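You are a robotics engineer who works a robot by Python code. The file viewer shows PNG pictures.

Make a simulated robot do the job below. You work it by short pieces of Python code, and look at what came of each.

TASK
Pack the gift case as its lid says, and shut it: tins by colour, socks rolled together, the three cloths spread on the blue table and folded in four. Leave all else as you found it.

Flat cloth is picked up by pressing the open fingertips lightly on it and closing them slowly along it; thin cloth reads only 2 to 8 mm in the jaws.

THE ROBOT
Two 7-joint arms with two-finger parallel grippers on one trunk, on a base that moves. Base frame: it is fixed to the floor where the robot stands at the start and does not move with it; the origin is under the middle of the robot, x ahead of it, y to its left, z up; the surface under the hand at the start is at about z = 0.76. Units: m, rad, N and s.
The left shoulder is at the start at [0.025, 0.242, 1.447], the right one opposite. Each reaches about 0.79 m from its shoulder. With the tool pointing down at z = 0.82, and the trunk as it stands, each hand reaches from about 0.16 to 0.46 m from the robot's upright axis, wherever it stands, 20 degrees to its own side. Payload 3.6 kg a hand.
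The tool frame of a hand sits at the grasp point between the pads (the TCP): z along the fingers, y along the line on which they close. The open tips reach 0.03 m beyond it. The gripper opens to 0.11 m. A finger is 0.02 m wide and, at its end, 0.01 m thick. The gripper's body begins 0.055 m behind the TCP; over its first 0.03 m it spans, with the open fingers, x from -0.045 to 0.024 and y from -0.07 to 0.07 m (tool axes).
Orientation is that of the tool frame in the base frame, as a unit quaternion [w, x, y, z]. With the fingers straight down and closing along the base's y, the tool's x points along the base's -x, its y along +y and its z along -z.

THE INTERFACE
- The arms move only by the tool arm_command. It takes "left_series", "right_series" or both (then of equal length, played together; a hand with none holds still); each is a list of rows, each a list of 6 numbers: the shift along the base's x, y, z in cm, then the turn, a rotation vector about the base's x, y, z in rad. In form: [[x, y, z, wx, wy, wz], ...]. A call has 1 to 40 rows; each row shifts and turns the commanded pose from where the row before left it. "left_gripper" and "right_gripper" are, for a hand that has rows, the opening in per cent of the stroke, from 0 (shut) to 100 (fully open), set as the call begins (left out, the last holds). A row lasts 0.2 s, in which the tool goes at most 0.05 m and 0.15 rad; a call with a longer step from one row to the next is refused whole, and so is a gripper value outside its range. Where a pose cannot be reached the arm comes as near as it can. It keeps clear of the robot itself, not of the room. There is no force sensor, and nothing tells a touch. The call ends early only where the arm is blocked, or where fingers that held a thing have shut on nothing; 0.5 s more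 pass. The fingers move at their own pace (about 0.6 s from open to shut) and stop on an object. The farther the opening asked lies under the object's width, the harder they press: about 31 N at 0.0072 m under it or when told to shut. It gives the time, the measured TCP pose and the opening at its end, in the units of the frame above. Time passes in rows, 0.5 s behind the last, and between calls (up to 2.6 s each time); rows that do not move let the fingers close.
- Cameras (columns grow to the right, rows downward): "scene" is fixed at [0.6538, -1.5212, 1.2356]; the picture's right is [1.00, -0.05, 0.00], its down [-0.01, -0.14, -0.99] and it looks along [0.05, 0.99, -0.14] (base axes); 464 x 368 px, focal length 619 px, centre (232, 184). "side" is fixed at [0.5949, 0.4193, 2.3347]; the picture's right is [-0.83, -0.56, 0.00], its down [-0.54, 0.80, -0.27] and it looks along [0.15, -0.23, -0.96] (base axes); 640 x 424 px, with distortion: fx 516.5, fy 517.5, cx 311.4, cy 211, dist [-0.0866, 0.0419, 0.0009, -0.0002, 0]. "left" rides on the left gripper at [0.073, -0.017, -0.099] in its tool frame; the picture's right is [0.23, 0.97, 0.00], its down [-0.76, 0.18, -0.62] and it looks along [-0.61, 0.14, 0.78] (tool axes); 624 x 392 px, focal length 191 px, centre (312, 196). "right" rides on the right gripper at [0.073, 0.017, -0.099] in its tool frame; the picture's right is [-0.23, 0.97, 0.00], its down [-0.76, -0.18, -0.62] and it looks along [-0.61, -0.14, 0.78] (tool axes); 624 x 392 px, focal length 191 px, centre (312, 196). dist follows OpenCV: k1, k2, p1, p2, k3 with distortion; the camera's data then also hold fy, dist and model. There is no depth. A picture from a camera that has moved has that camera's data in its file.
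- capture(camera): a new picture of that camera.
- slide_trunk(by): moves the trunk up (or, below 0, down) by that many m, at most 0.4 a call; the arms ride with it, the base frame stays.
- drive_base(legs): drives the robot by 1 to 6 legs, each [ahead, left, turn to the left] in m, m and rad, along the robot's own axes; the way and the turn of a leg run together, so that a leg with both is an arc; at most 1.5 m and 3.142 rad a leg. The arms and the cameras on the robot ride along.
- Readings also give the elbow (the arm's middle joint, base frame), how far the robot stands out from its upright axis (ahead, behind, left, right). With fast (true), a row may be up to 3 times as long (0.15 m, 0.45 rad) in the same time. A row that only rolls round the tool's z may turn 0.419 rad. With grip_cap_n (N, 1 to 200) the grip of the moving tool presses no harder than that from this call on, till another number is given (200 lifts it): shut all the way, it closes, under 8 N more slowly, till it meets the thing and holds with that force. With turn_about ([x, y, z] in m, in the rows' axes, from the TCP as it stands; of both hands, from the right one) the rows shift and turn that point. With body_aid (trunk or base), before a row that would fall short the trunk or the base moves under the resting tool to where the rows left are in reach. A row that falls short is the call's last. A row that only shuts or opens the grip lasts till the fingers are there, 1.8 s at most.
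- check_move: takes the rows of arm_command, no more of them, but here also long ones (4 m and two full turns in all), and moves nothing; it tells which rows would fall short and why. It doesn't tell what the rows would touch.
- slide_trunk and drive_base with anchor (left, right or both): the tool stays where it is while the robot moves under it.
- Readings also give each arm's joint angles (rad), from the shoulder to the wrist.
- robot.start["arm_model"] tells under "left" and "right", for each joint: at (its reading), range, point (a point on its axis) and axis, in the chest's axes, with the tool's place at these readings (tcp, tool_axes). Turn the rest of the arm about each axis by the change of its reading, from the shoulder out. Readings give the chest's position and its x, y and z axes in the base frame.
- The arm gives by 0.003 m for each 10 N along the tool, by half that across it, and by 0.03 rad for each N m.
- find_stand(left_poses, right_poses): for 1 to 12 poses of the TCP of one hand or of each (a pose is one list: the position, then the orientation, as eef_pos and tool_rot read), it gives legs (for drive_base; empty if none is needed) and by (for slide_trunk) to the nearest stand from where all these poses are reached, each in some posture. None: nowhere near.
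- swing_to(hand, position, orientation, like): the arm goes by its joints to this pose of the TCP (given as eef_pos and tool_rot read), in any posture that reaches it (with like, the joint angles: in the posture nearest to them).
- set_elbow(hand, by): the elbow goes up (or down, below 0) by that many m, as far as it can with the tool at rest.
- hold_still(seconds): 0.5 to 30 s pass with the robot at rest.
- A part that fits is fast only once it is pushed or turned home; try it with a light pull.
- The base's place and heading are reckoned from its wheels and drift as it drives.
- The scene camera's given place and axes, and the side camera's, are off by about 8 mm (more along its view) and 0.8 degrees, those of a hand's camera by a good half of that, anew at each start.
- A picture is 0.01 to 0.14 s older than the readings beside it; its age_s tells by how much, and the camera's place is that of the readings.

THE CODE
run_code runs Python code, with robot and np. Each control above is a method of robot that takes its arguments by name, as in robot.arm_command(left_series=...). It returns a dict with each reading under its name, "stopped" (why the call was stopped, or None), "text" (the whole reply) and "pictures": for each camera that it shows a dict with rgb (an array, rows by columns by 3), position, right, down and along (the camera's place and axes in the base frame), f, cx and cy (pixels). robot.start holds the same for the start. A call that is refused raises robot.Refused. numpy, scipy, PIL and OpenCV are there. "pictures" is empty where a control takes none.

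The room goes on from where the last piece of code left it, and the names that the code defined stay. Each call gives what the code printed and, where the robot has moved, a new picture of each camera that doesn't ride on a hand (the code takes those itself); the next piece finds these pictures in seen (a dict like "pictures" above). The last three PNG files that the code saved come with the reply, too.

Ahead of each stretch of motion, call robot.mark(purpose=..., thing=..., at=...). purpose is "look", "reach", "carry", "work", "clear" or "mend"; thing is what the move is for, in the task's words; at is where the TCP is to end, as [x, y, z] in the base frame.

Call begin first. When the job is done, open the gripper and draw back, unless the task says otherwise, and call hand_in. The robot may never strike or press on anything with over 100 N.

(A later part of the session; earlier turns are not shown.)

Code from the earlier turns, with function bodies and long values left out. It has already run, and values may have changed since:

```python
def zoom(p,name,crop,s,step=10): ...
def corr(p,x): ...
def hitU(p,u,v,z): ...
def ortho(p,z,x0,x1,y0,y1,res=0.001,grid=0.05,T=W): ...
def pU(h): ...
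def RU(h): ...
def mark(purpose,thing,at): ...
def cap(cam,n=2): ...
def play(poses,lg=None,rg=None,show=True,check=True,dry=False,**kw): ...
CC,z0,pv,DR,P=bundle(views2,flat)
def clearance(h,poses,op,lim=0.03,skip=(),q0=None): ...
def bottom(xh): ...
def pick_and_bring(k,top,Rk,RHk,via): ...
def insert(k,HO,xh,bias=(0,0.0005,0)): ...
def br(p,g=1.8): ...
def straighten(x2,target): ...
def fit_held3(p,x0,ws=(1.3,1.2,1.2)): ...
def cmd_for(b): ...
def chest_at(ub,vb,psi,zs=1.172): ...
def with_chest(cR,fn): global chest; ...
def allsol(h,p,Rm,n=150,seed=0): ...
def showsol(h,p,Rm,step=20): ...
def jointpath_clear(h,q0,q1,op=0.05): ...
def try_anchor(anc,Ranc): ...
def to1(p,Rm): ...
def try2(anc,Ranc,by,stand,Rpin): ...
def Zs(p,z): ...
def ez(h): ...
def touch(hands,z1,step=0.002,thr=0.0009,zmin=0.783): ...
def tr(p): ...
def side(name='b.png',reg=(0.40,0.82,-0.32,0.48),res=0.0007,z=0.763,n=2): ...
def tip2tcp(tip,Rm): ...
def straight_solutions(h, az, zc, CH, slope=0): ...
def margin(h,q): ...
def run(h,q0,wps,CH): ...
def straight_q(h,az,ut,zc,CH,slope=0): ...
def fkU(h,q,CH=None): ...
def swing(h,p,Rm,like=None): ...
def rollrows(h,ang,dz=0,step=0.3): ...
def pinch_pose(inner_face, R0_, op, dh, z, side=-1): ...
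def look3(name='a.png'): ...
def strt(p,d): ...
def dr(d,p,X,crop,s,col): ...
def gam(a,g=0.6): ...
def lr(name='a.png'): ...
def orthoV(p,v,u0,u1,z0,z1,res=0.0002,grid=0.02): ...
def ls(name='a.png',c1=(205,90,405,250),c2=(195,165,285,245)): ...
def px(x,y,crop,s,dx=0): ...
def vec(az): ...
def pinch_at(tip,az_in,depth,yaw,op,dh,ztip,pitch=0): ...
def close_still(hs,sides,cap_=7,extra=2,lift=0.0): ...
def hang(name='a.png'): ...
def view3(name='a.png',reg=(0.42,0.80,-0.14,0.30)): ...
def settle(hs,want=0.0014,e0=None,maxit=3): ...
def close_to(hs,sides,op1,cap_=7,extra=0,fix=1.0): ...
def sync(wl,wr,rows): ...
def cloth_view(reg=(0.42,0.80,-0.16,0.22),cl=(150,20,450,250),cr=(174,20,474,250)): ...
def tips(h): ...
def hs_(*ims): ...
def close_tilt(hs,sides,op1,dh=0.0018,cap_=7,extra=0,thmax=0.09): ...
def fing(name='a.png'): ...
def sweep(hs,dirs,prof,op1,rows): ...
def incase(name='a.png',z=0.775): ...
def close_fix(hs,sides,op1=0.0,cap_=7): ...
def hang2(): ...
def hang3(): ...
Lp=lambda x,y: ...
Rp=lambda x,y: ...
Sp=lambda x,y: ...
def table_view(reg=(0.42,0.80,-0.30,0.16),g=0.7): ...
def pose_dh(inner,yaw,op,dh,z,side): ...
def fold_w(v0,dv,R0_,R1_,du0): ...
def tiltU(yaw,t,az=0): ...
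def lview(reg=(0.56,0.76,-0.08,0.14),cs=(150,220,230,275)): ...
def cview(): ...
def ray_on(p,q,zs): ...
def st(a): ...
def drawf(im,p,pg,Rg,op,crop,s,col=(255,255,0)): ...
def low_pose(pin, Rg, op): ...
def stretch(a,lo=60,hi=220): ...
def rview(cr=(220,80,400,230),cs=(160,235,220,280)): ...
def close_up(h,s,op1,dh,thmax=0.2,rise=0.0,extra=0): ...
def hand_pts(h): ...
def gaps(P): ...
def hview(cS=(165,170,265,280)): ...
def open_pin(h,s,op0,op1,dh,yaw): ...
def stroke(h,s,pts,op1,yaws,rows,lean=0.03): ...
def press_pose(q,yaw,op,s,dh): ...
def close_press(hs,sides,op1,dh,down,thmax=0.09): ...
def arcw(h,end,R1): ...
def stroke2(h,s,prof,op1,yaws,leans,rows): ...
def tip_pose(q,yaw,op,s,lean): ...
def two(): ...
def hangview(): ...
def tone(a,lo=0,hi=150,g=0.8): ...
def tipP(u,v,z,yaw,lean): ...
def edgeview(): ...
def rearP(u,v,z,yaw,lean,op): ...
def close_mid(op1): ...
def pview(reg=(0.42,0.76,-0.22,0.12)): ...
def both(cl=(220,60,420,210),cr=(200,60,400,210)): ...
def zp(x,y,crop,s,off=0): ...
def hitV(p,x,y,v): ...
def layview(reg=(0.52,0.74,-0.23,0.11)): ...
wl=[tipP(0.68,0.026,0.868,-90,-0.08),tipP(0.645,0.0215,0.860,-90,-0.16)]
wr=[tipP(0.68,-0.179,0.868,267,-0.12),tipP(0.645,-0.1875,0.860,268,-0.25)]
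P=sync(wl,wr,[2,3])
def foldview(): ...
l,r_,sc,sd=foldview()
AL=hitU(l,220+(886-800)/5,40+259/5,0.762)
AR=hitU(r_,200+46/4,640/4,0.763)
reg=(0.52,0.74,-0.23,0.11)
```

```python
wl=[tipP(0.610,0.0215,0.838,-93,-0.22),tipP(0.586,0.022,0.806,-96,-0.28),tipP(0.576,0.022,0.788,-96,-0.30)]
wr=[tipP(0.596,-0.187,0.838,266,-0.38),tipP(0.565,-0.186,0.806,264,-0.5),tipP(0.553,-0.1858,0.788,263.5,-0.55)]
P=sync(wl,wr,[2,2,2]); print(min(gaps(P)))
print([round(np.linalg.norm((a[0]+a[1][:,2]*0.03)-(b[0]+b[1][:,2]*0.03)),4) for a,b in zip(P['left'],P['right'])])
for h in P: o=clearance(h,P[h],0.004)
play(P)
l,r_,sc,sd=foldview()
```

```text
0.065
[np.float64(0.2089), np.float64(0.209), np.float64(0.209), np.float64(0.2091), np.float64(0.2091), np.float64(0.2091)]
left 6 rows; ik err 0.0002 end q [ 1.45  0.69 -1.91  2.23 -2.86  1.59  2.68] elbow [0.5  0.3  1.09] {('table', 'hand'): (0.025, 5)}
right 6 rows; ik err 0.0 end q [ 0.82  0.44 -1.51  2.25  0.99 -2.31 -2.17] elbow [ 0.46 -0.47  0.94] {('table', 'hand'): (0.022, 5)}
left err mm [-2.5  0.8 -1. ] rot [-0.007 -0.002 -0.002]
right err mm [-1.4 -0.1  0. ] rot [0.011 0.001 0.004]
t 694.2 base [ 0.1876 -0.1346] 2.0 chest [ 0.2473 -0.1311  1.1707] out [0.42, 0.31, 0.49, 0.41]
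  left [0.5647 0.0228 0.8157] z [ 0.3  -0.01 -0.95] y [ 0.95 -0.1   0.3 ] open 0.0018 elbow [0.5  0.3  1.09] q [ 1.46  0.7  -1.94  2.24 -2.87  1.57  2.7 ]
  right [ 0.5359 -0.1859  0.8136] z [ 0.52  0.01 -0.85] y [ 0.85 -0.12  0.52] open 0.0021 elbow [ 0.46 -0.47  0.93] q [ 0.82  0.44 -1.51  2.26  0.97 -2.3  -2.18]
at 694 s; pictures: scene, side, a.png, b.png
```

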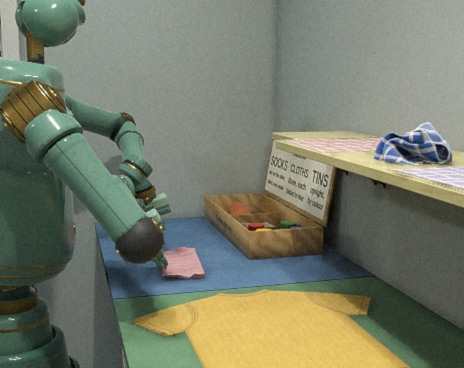

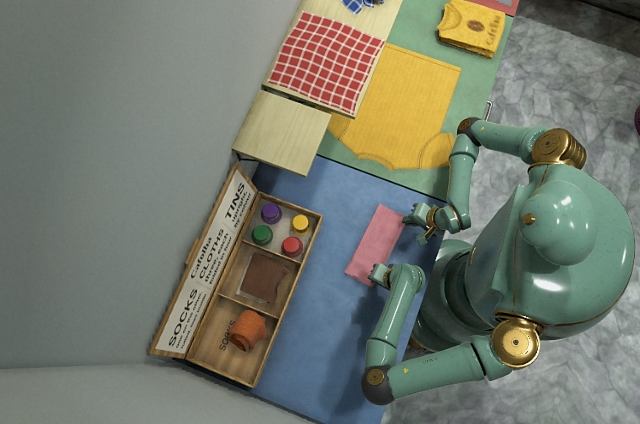

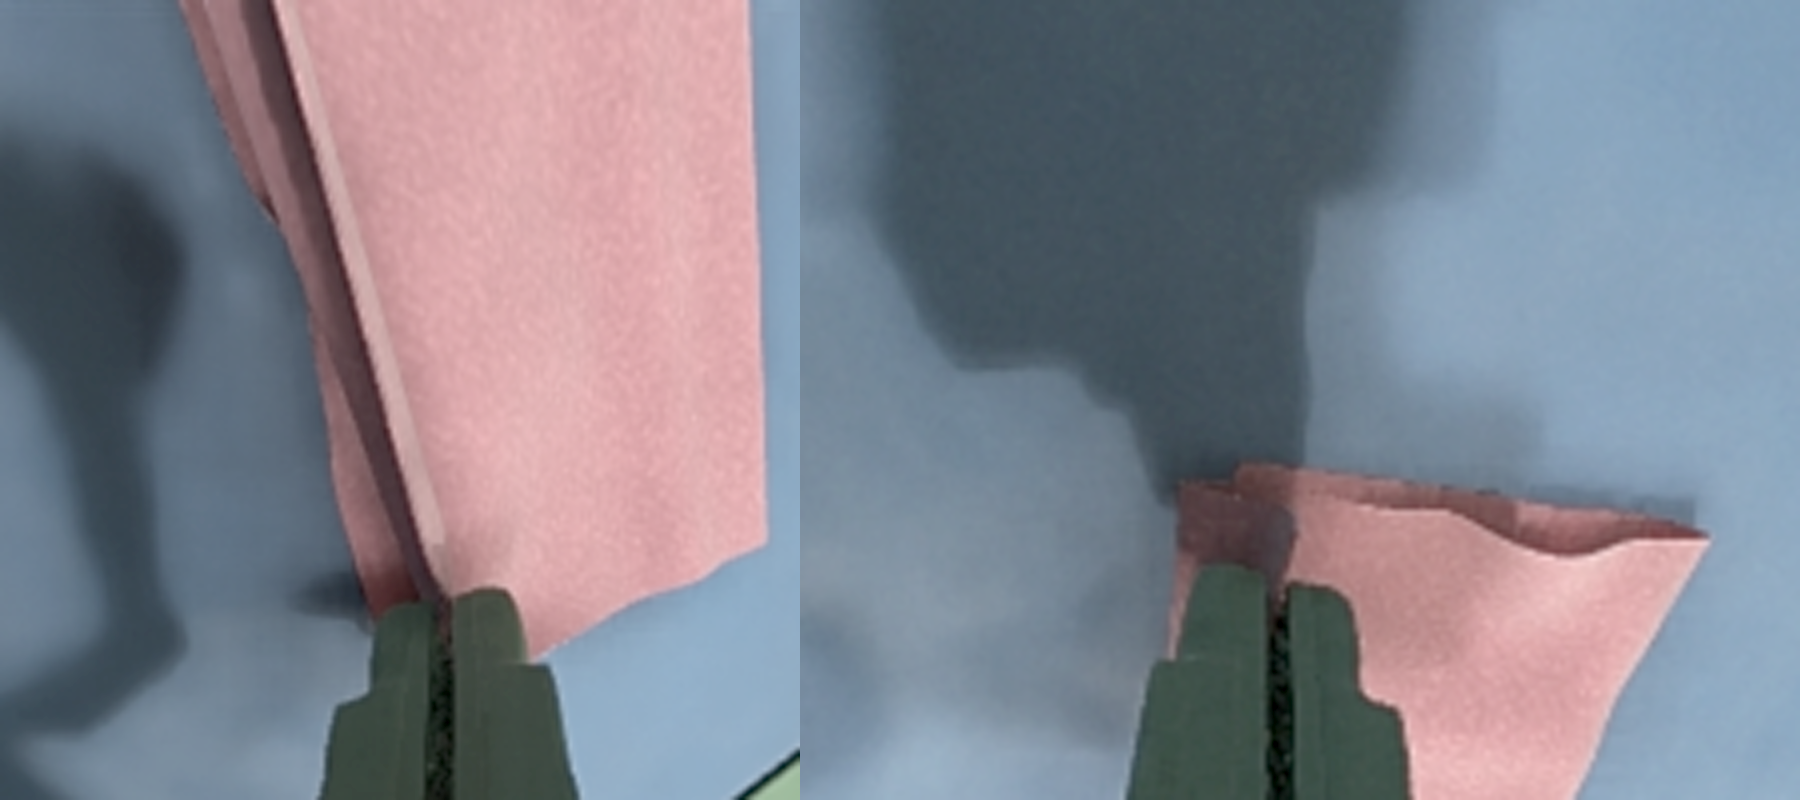

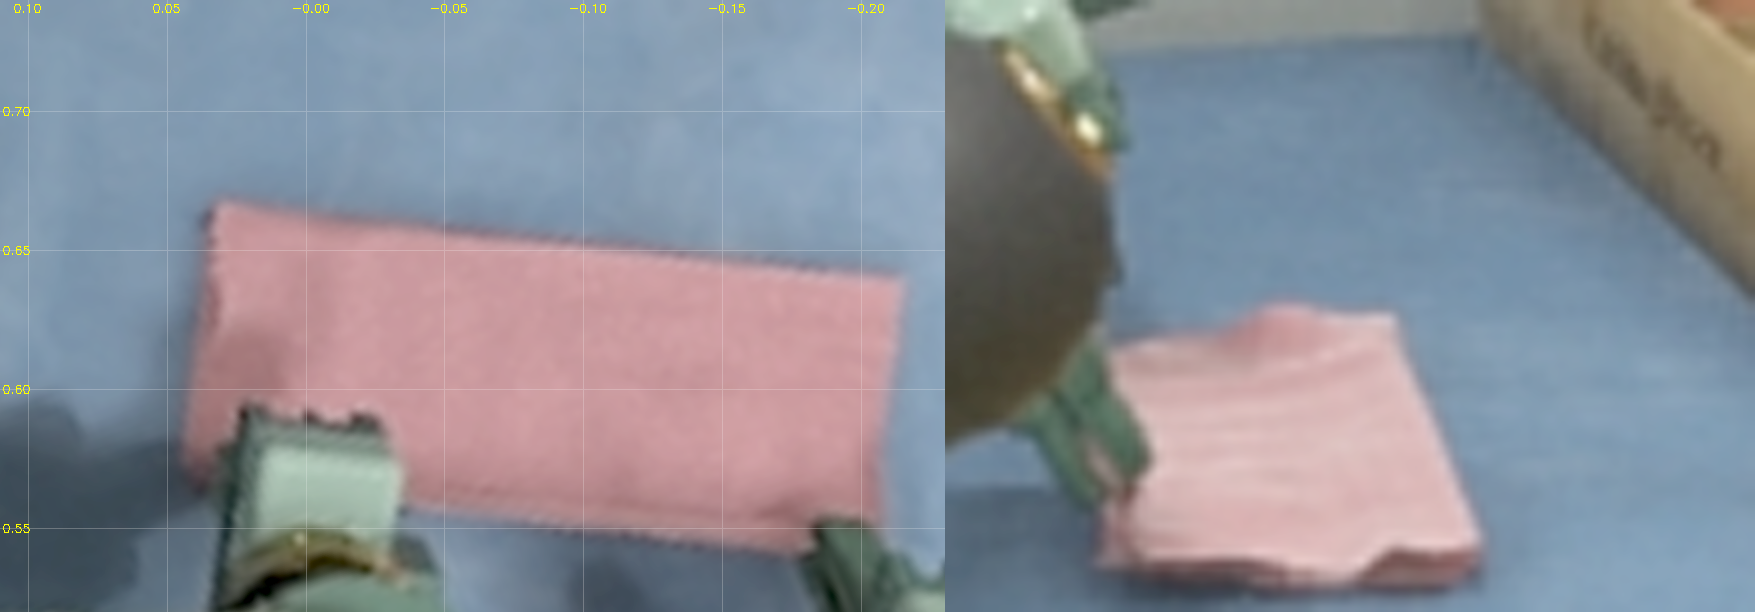

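```python
reg=(0.52,0.70,-0.23,0.07)
hs_(gam(ortho(l,0.763,*reg,res=0.00031),0.7),gam(ortho(r_,0.763,*reg,res=0.00031),0.7)).save('a.png')
sc=corr(cap('scene',10),CC['scene'])
hs_(tone(zoom(sc,None,(152,250,212,286),18),30,200,0.8),gam(zoom(l,None,(280,120,410,170),6),0.7)).save('b.png')
zoom(l,'c.png',(280,118,410,168),14)
for nm,(x,y),zs in [('A',(1240,463),(0.762,)),('bulge',(1180,481),(0.763,0.768,0.775)),('fold',(1708,538),(0.765,0.775,0.785))]:
    print(nm,[hitU(l,220+(x-800)/5,40+y/5,z).round(3).tolist() for z in zs])
```

```text
A [[0.575, 0.04, 0.762]]
bulge [[0.565, 0.037, 0.763], [0.563, 0.039, 0.768], [0.562, 0.042, 0.775]]
fold [[0.674, 0.026, 0.765], [0.664, 0.031, 0.775], [0.654, 0.036, 0.785]]
at 694 s; pictures: a.png, b.png, c.png
```

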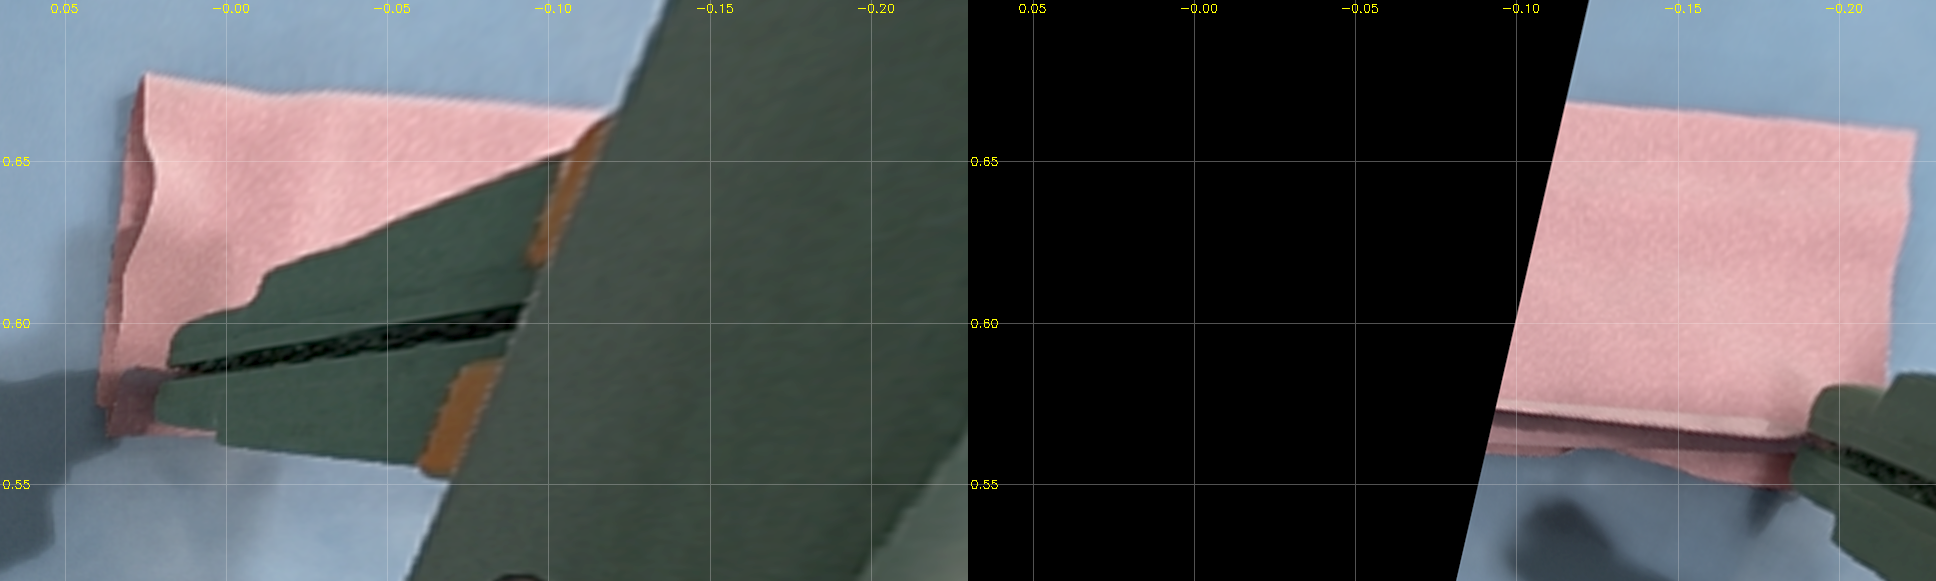

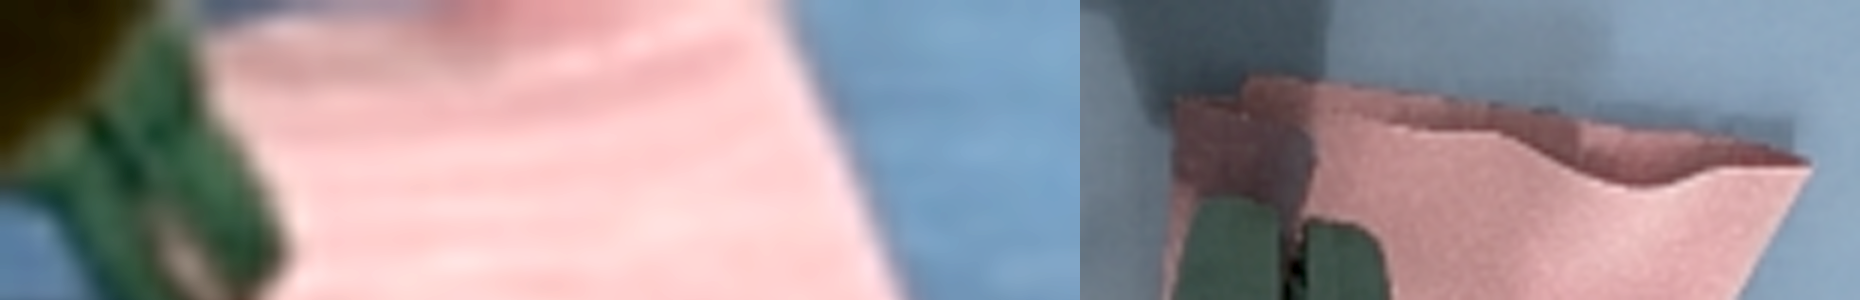

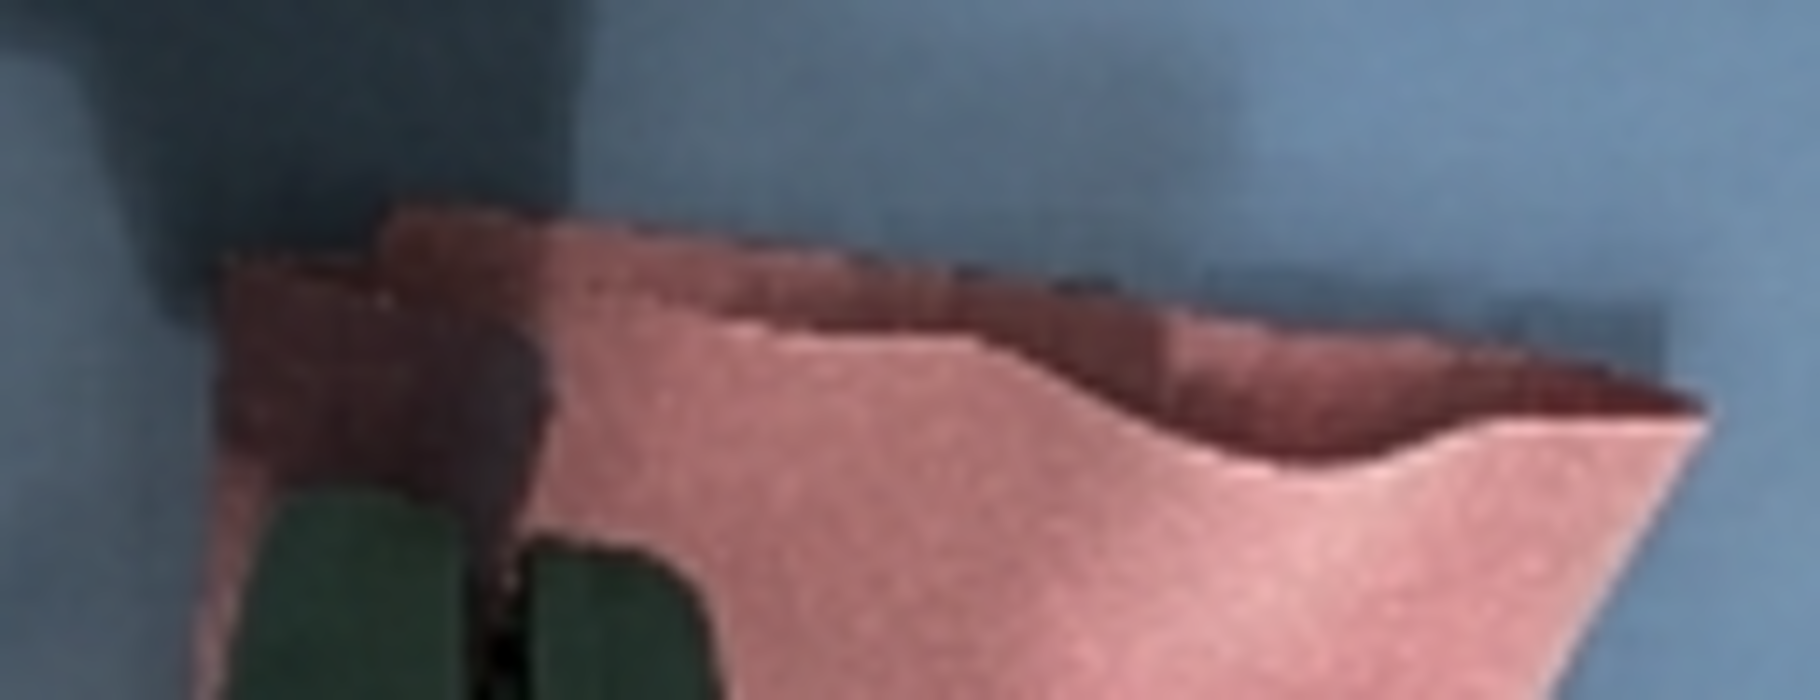

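```python
ang=np.radians(-6.3); nn=np.array([np.cos(ang),np.sin(ang)]); tt=np.array([-nn[1],nn[0]]); L0=np.array([0.576,0.022])
def pair(pts,L0,nn,tt,d=0.2091,yl=-96,yr=263.5):
    wl=[];wr=[]
    for s,h,tl,tr in pts:
        a=L0+s*nn; b=a-d*tt
        wl.append(tipP(a[0],a[1],0.76+h,yl,-tl)); wr.append(tipP(b[0],b[1],0.76+h,yr,-tr))
    return wl,wr
wl,wr=pair([(0.025,0.085,0.22,0.38),(0.085,0.128,0.1,0.2),(0.128,0.108,0.04,0.1),(0.156,0.078,0.02,0.1),(0.172,0.056,0.02,0.1)],L0,nn,tt)
P=sync(wl,wr,[2,2,2,2,2]); print(min(gaps(P)))
for h in P:
    o=clearance(h,P[h],0.004); print([float(x[1][6].round(2)) for x in o])
play(P,dry=True)
```

```text
0.065
left 10 rows; ik err 0.0001 end q [ 1.57  0.36 -1.75  1.3  -2.12  1.54  1.94] elbow [0.55 0.21 1.11] {('caseF', 'hand'): (0.024, 9)}
[2.62, 2.54, 2.4, 2.25, 2.17, 2.09, 2.04, 1.99, 1.97, 1.94]
right 10 rows; ik err 0.0001 end q [ 0.96  0.22 -0.85  1.51  1.5  -2.3  -2.88] elbow [ 0.51 -0.41  0.97] {}
[-2.17, -2.11, -2.19, -2.27, -2.39, -2.51, -2.62, -2.73, -2.81, -2.88]
CHECK 10 rows: every row is in reach
at 694 s; pictures: scene, side
```

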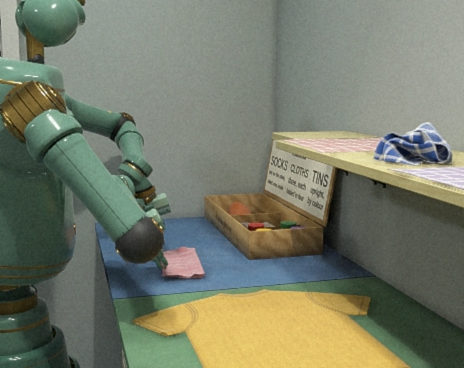

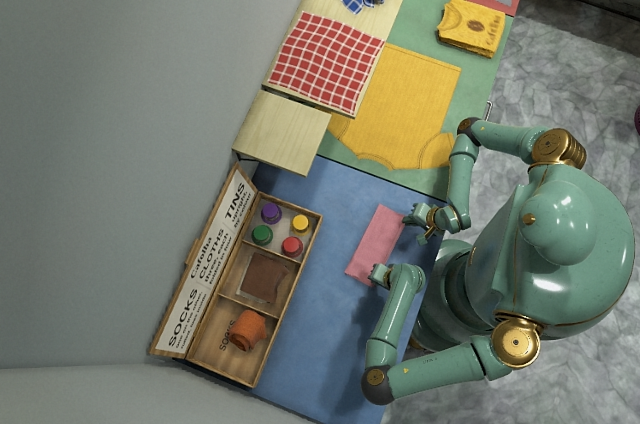

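```python
wl,wr=pair([(0.025,0.09,0.22,0.38),(0.088,0.139,0.1,0.2),(0.132,0.110,0.04,0.1),(0.158,0.080,0.02,0.1),(0.172,0.058,0.02,0.1)],L0,nn,tt)
P=sync(wl,wr,[2,2,2,2,2])
mark('mend','pink cloth',wl[-1][0])
play(P)
l,r_,sc,sd=layview((0.53,0.77,-0.24,0.10))
```

```text
left err mm [-1.5  1.5 -1.1] rot [-0.003  0.    -0.003]
right err mm [-0.4  0.3 -0.7] rot [ 0.008 -0.    -0.003]
t 696.7 base [ 0.1876 -0.1346] 2.0 chest [ 0.2475 -0.1312  1.1709] out [0.62, 0.31, 0.4, 0.38]
  left [0.7448 0.0046 0.8469] z [ 0.02 -0.   -1.  ] y [ 0.99 -0.11  0.02] open 0.0018 elbow [0.55 0.21 1.11] q [ 1.56  0.38 -1.72  1.32 -2.15  1.56  1.94]
  right [ 0.7206 -0.2044  0.8472] z [ 0.1   0.01 -0.99] y [ 0.99 -0.12  0.1 ] open 0.0021 elbow [ 0.52 -0.42  0.98] q [ 1.02  0.27 -0.95  1.52  1.54 -2.22 -2.87]
at 697 s; pictures: scene, side, a.png, b.png
```

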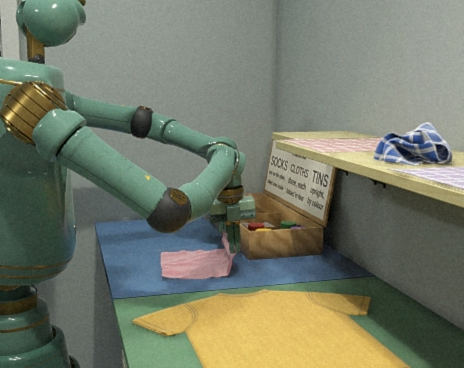

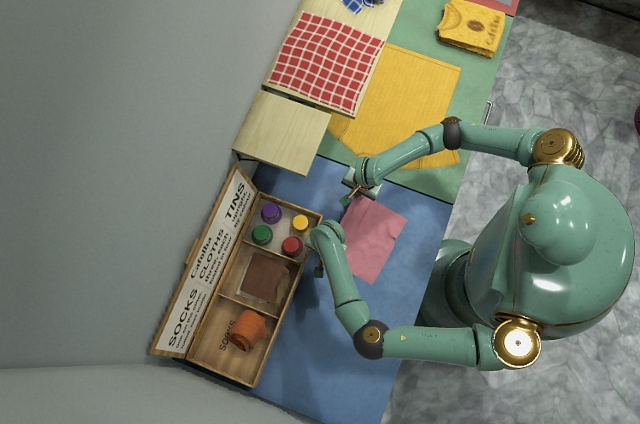

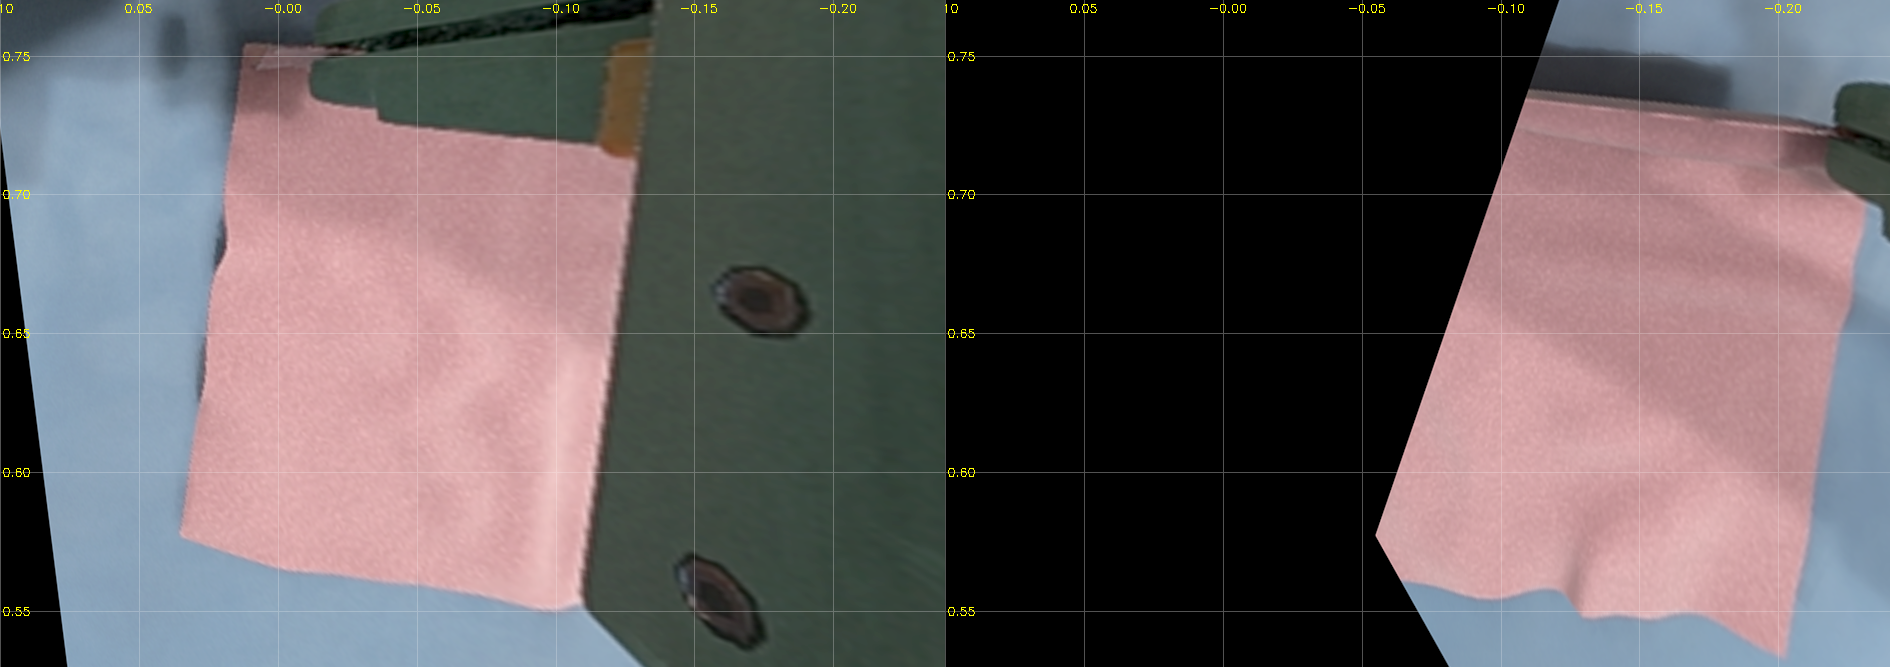

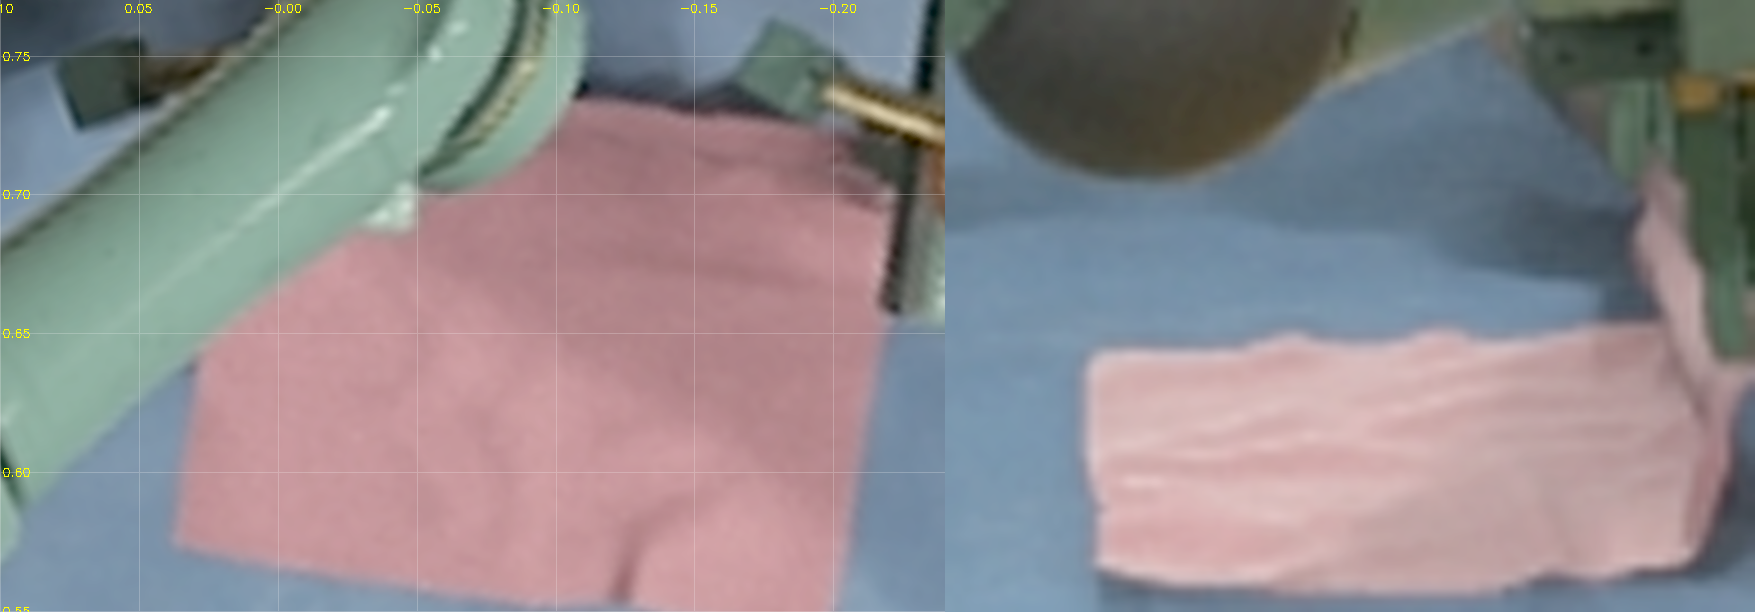

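```python
ang=np.radians(-8.5); nn=np.array([np.cos(ang),np.sin(ang)]); tt=np.array([-nn[1],nn[0]]); L0=np.array([0.574,0.0155])
wl,wr=pair([(0.142,0.052,0.12,0.25),(0.098,0.044,0.25,0.45),(0.058,0.034,0.29,0.55),(0.030,0.026,0.29,0.58)],L0,nn,tt,yl=-98,yr=261.5)
P=sync(wl,wr,[2,2,2,2]); print(min(gaps(P)))
for h in P: o=clearance(h,P[h],0.004)
mark('work','pink cloth',tipP(0.576,0.0155,0.775,-98,-0.29)[0])
play(P)
l,r_,sc,sd=foldview()
```

```text
0.066
left 8 rows; ik err 0.0 end q [ 1.47  0.64 -1.9   2.12 -2.77  1.54  2.61] elbow [0.51 0.28 1.09] {('table', 'hand'): (0.023, 7)}
right 8 rows; ik err 0.0 end q [ 0.61  0.44 -1.28  2.22  0.79 -2.23 -2.43] elbow [ 0.41 -0.48  0.91] {('table', 'hand'): (0.02, 7)}
left err mm [-1.3  0.9 -0.9] rot [-0.007  0.002 -0.001]
right err mm [ 0.2  0.1 -0.2] rot [ 0.003 -0.001  0.002]
t 698.8 base [ 0.1876 -0.1346] 2.0 chest [ 0.2474 -0.1315  1.1712] out [0.45, 0.31, 0.48, 0.42]
  left [0.5938 0.012  0.8138] z [ 0.28 -0.01 -0.96] y [ 0.95 -0.14  0.28] open 0.0018 elbow [0.51 0.28 1.09] q [ 1.47  0.64 -1.9   2.12 -2.77  1.53  2.62]
  right [ 0.5565 -0.1956  0.8109] z [ 0.55  0.   -0.84] y [ 0.83 -0.15  0.54] open 0.0021 elbow [ 0.41 -0.48  0.91] q [ 0.61  0.44 -1.28  2.22  0.78 -2.22 -2.44]
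at 699 s; pictures: scene, side, a.png, b.png
```

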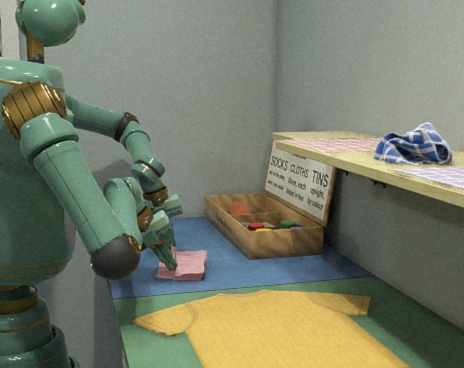

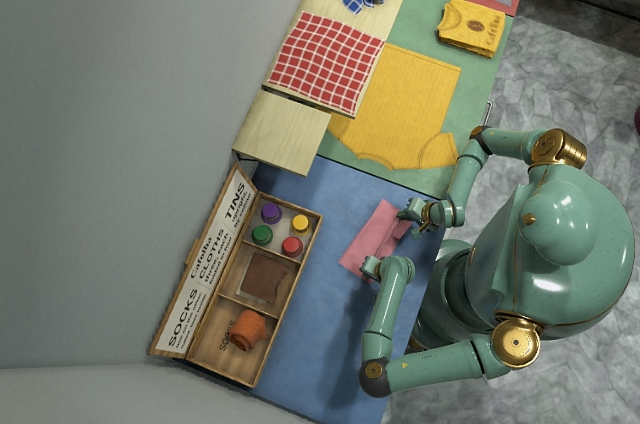

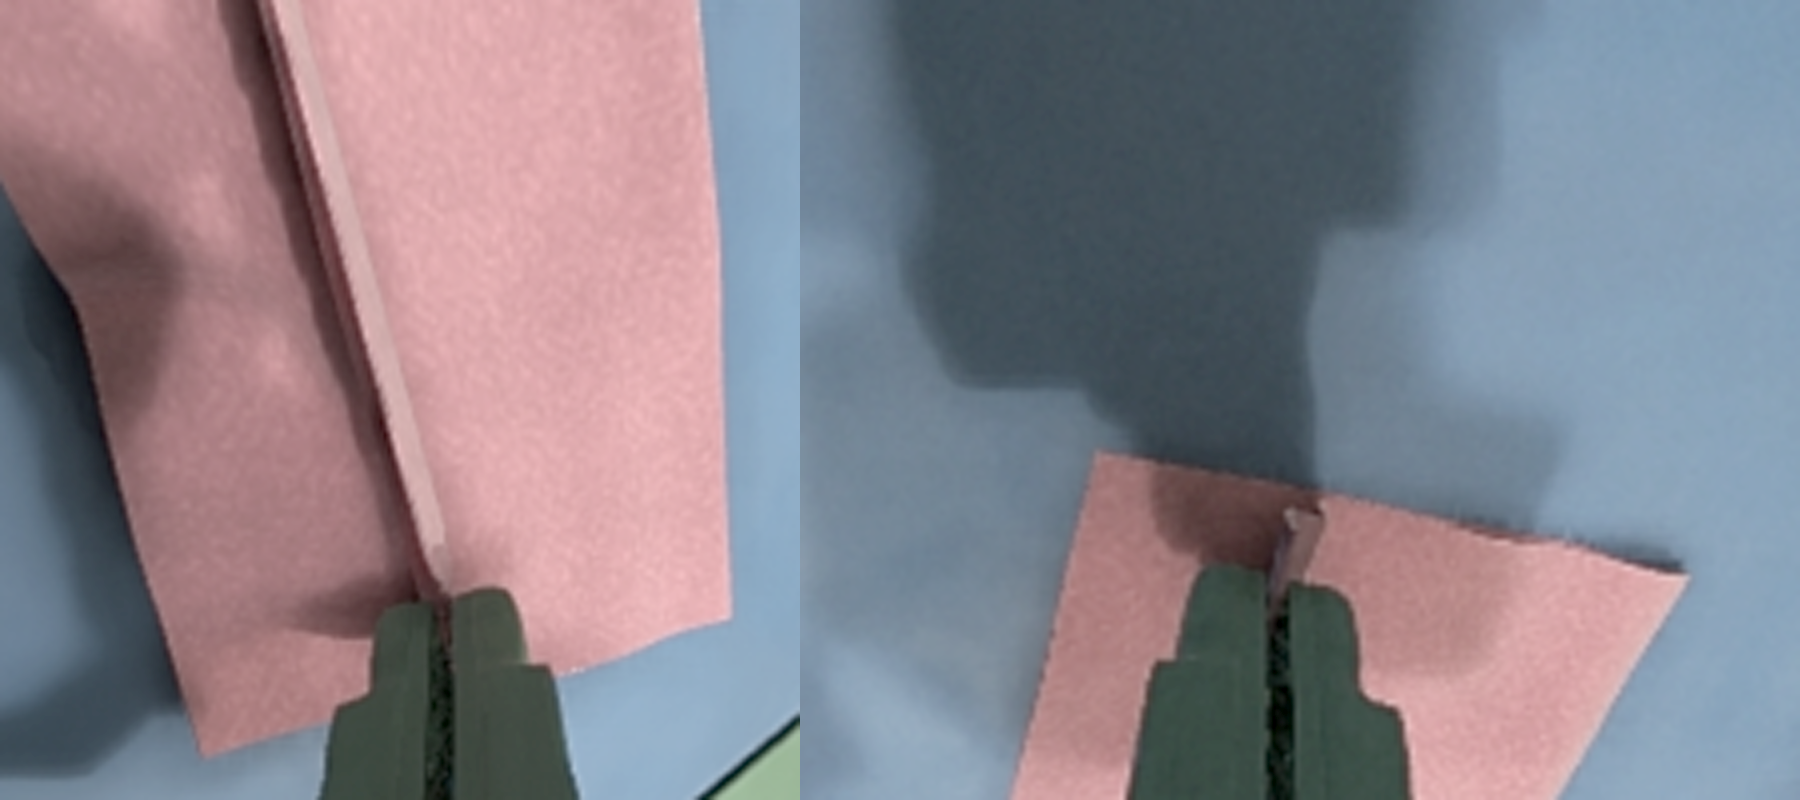

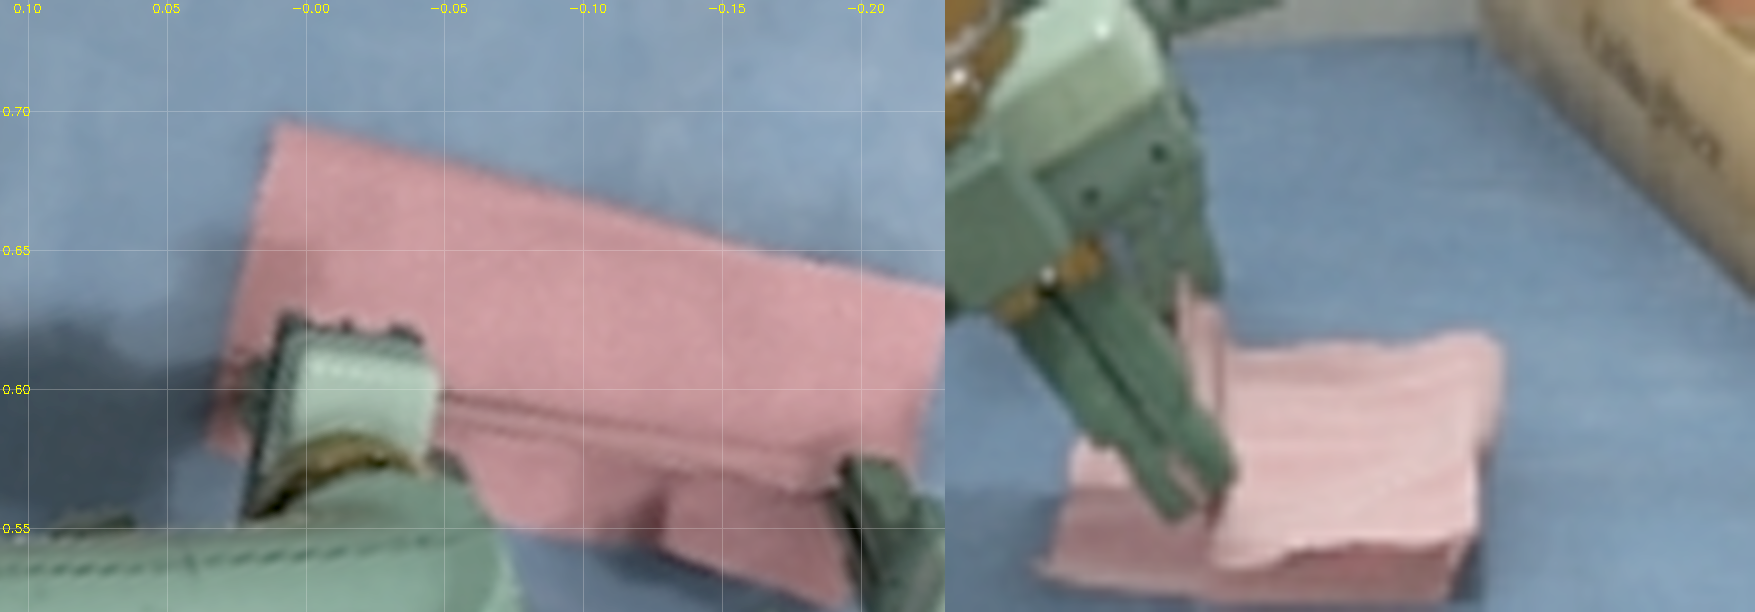

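```python
AL=hitU(l,220+(1098-800)/5,40+451/5,0.762); AR=hitU(r_,200+205/4,757/4,0.764)
print('AL',AL.round(4),'AR',AR.round(4))
print('foldL',[hitU(l,220+(1690-800)/5,40+575/5,z).round(3).tolist() for z in (0.765,0.775)],'foldR',[hitU(r_,200+731/4,617/4,z).round(3).tolist() for z in (0.775,0.785)])
print('band foot',hitU(l,220+(1325-800)/5,40+497/5,0.766).round(3),'corner',hitU(l,220+(1288-800)/5,40+510/5,0.788).round(3))
for h in('left','right'): print(h,(pU(h)+RU(h)[:,2]*0.03).round(4))
reg=(0.49,0.72,-0.26,0.07)
hs_(gam(ortho(l,0.763,*reg,res=0.00035),0.7),gam(ortho(r_,0.763,*reg,res=0.00035),0.7)).save('a.png')
hs_(gam(ortho(sd,0.763,*reg,res=0.00035),0.7),gam(zoom(l,None,(290,125,350,165),16),0.7)).save('b.png')
```

```text
AL [0.5805 0.0319 0.762 ] AR [ 0.5258 -0.1979  0.764 ]
foldL [[0.699, 0.006, 0.765], [0.689, 0.012, 0.775]] foldR [[0.652, -0.241, 0.775], [0.642, -0.233, 0.785]]
band foot [0.617 0.025 0.766] corner [0.603 0.033 0.788]
left [0.6024 0.0118 0.785 ]
right [ 0.573  -0.1955  0.7858]
at 699 s; pictures: a.png, b.png
```

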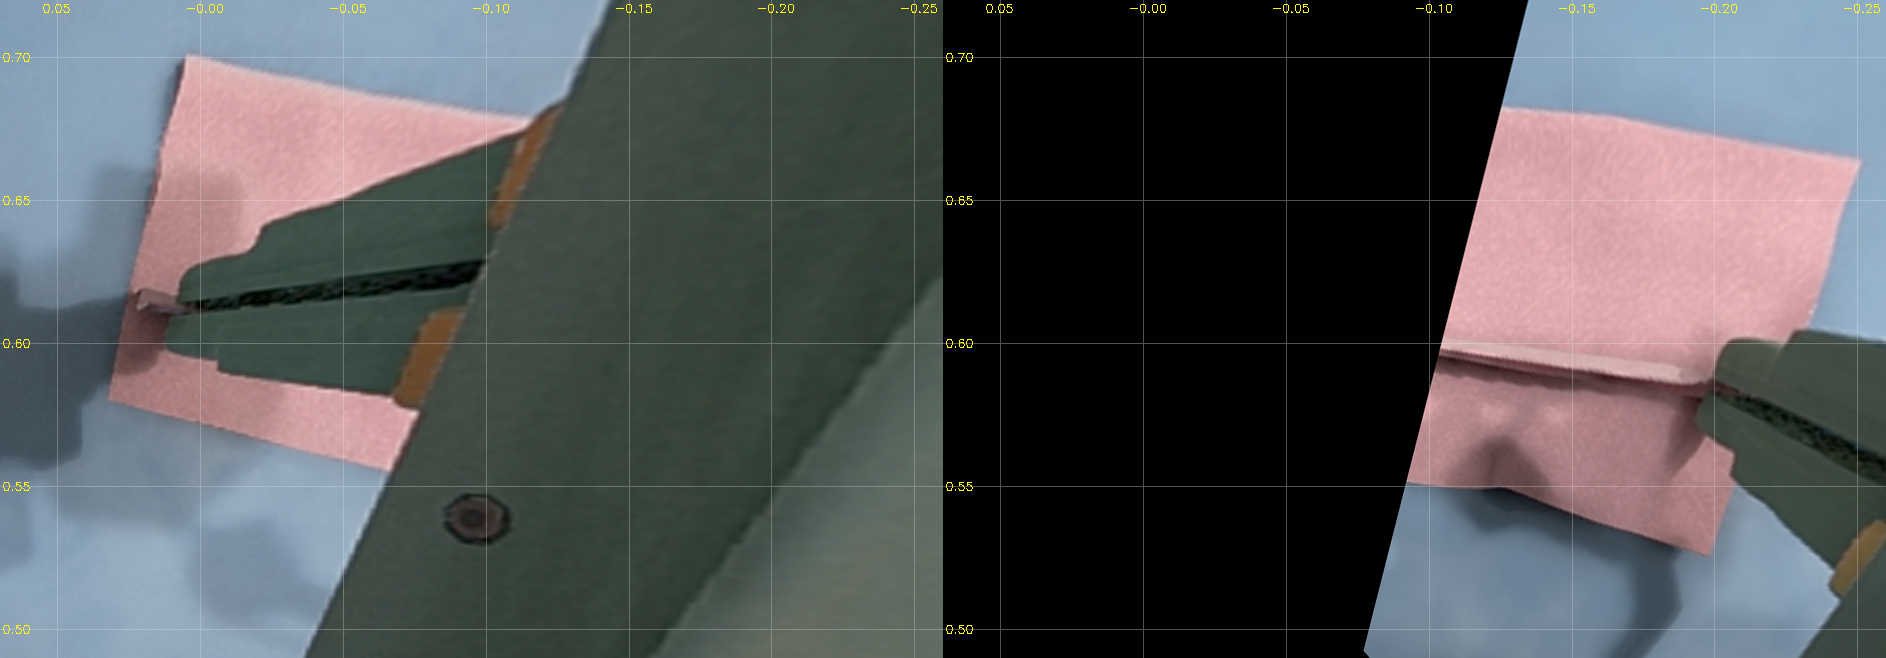

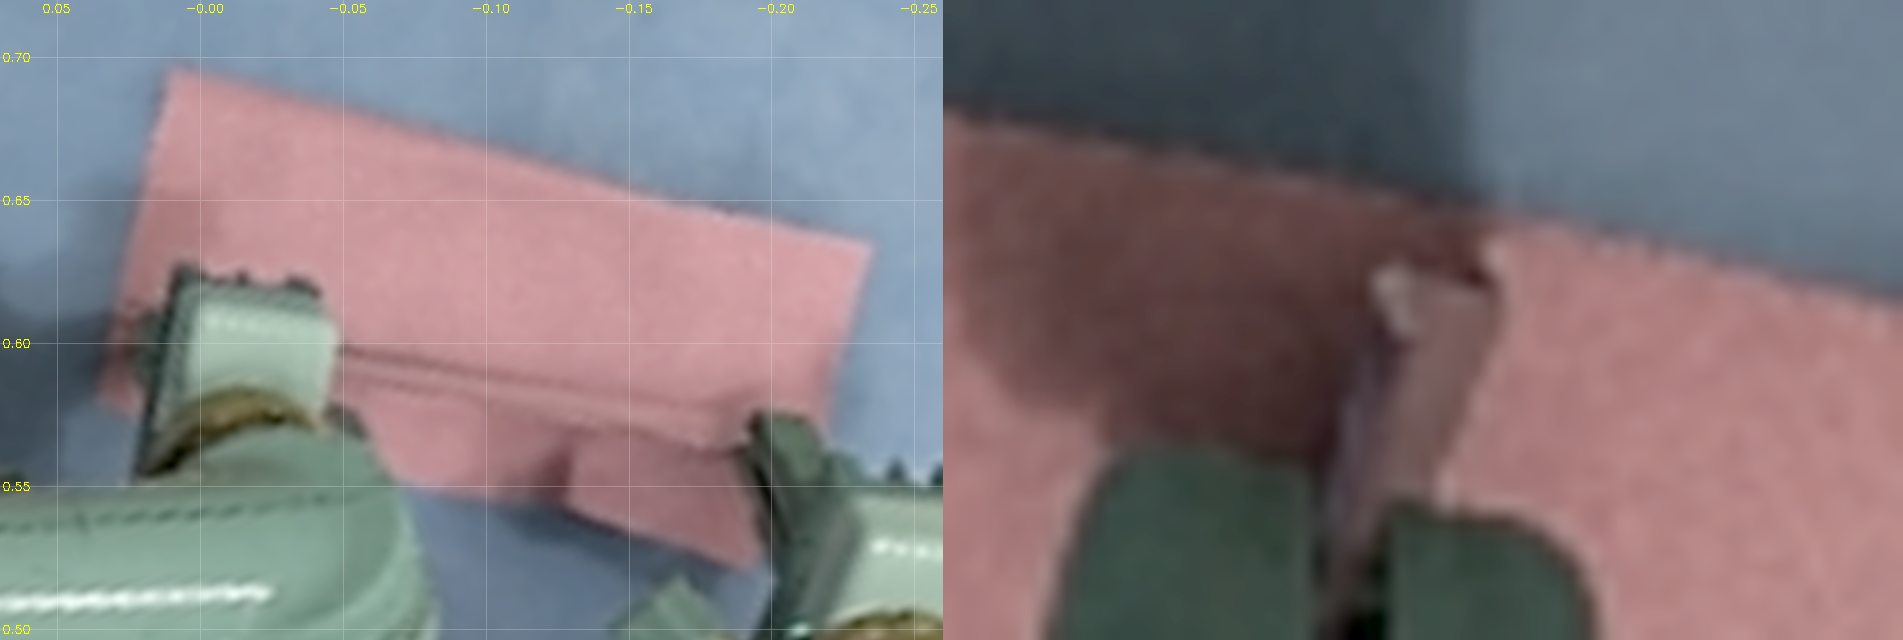

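```python
wl=[tipP(0.592,0.0098,0.778,-101,-0.28),tipP(0.5845,0.0088,0.7705,-102,-0.28)]
wr=[tipP(0.552,-0.1955,0.780,259,-0.52),tipP(0.535,-0.1943,0.772,257.5,-0.5)]
P=sync(wl,wr,[2,2]); print(min(gaps(P)))
print([round(float(np.linalg.norm((a[0]+a[1][:,2]*0.03)-(b[0]+b[1][:,2]*0.03))),4) for a,b in zip(P['left'],P['right'])])
for h in P: o=clearance(h,P[h],0.004)
play(P)
l,r_,sc,sd=foldview()
hs_(gam(ortho(l,0.763,*reg,res=0.00035),0.7),gam(ortho(r_,0.763,*reg,res=0.00035),0.7)).save('c.png')
```

```text
0.07
[0.2091, 0.2092, 0.2091, 0.2091]
left 4 rows; ik err 0.0001 end q [ 1.45  0.62 -1.95  2.14 -2.82  1.53  2.6 ] elbow [0.51 0.28 1.08] {('table', 'hand'): (0.008, 3)}
right 4 rows; ik err 0.0002 end q [ 0.51  0.42 -1.26  2.25  0.81 -2.3  -2.34] elbow [ 0.39 -0.47  0.89] {('table', 'hand'): (0.006, 3)}
left err mm [-1.7  0.  -1.5] rot [-0.007 -0.002 -0.001]
right err mm [-0.3 -0.4 -0.2] rot [ 0.005 -0.003  0.   ]
t 700.2 base [ 0.1876 -0.1346] 2.0 chest [ 0.2476 -0.1313  1.1708] out [0.43, 0.31, 0.47, 0.41]
  left [0.5745 0.0088 0.7978] z [ 0.28 -0.01 -0.96] y [ 0.94 -0.21  0.27] open 0.0018 elbow [0.51 0.28 1.08] q [ 1.46  0.62 -1.96  2.15 -2.82  1.51  2.62]
  right [ 0.5203 -0.1947  0.7981] z [ 0.48  0.   -0.88] y [ 0.86 -0.22  0.47] open 0.0021 elbow [ 0.39 -0.47  0.89] q [ 0.51  0.43 -1.27  2.26  0.8  -2.29 -2.34]
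at 700 s; pictures: scene, side, a.png, b.png, c.png
```

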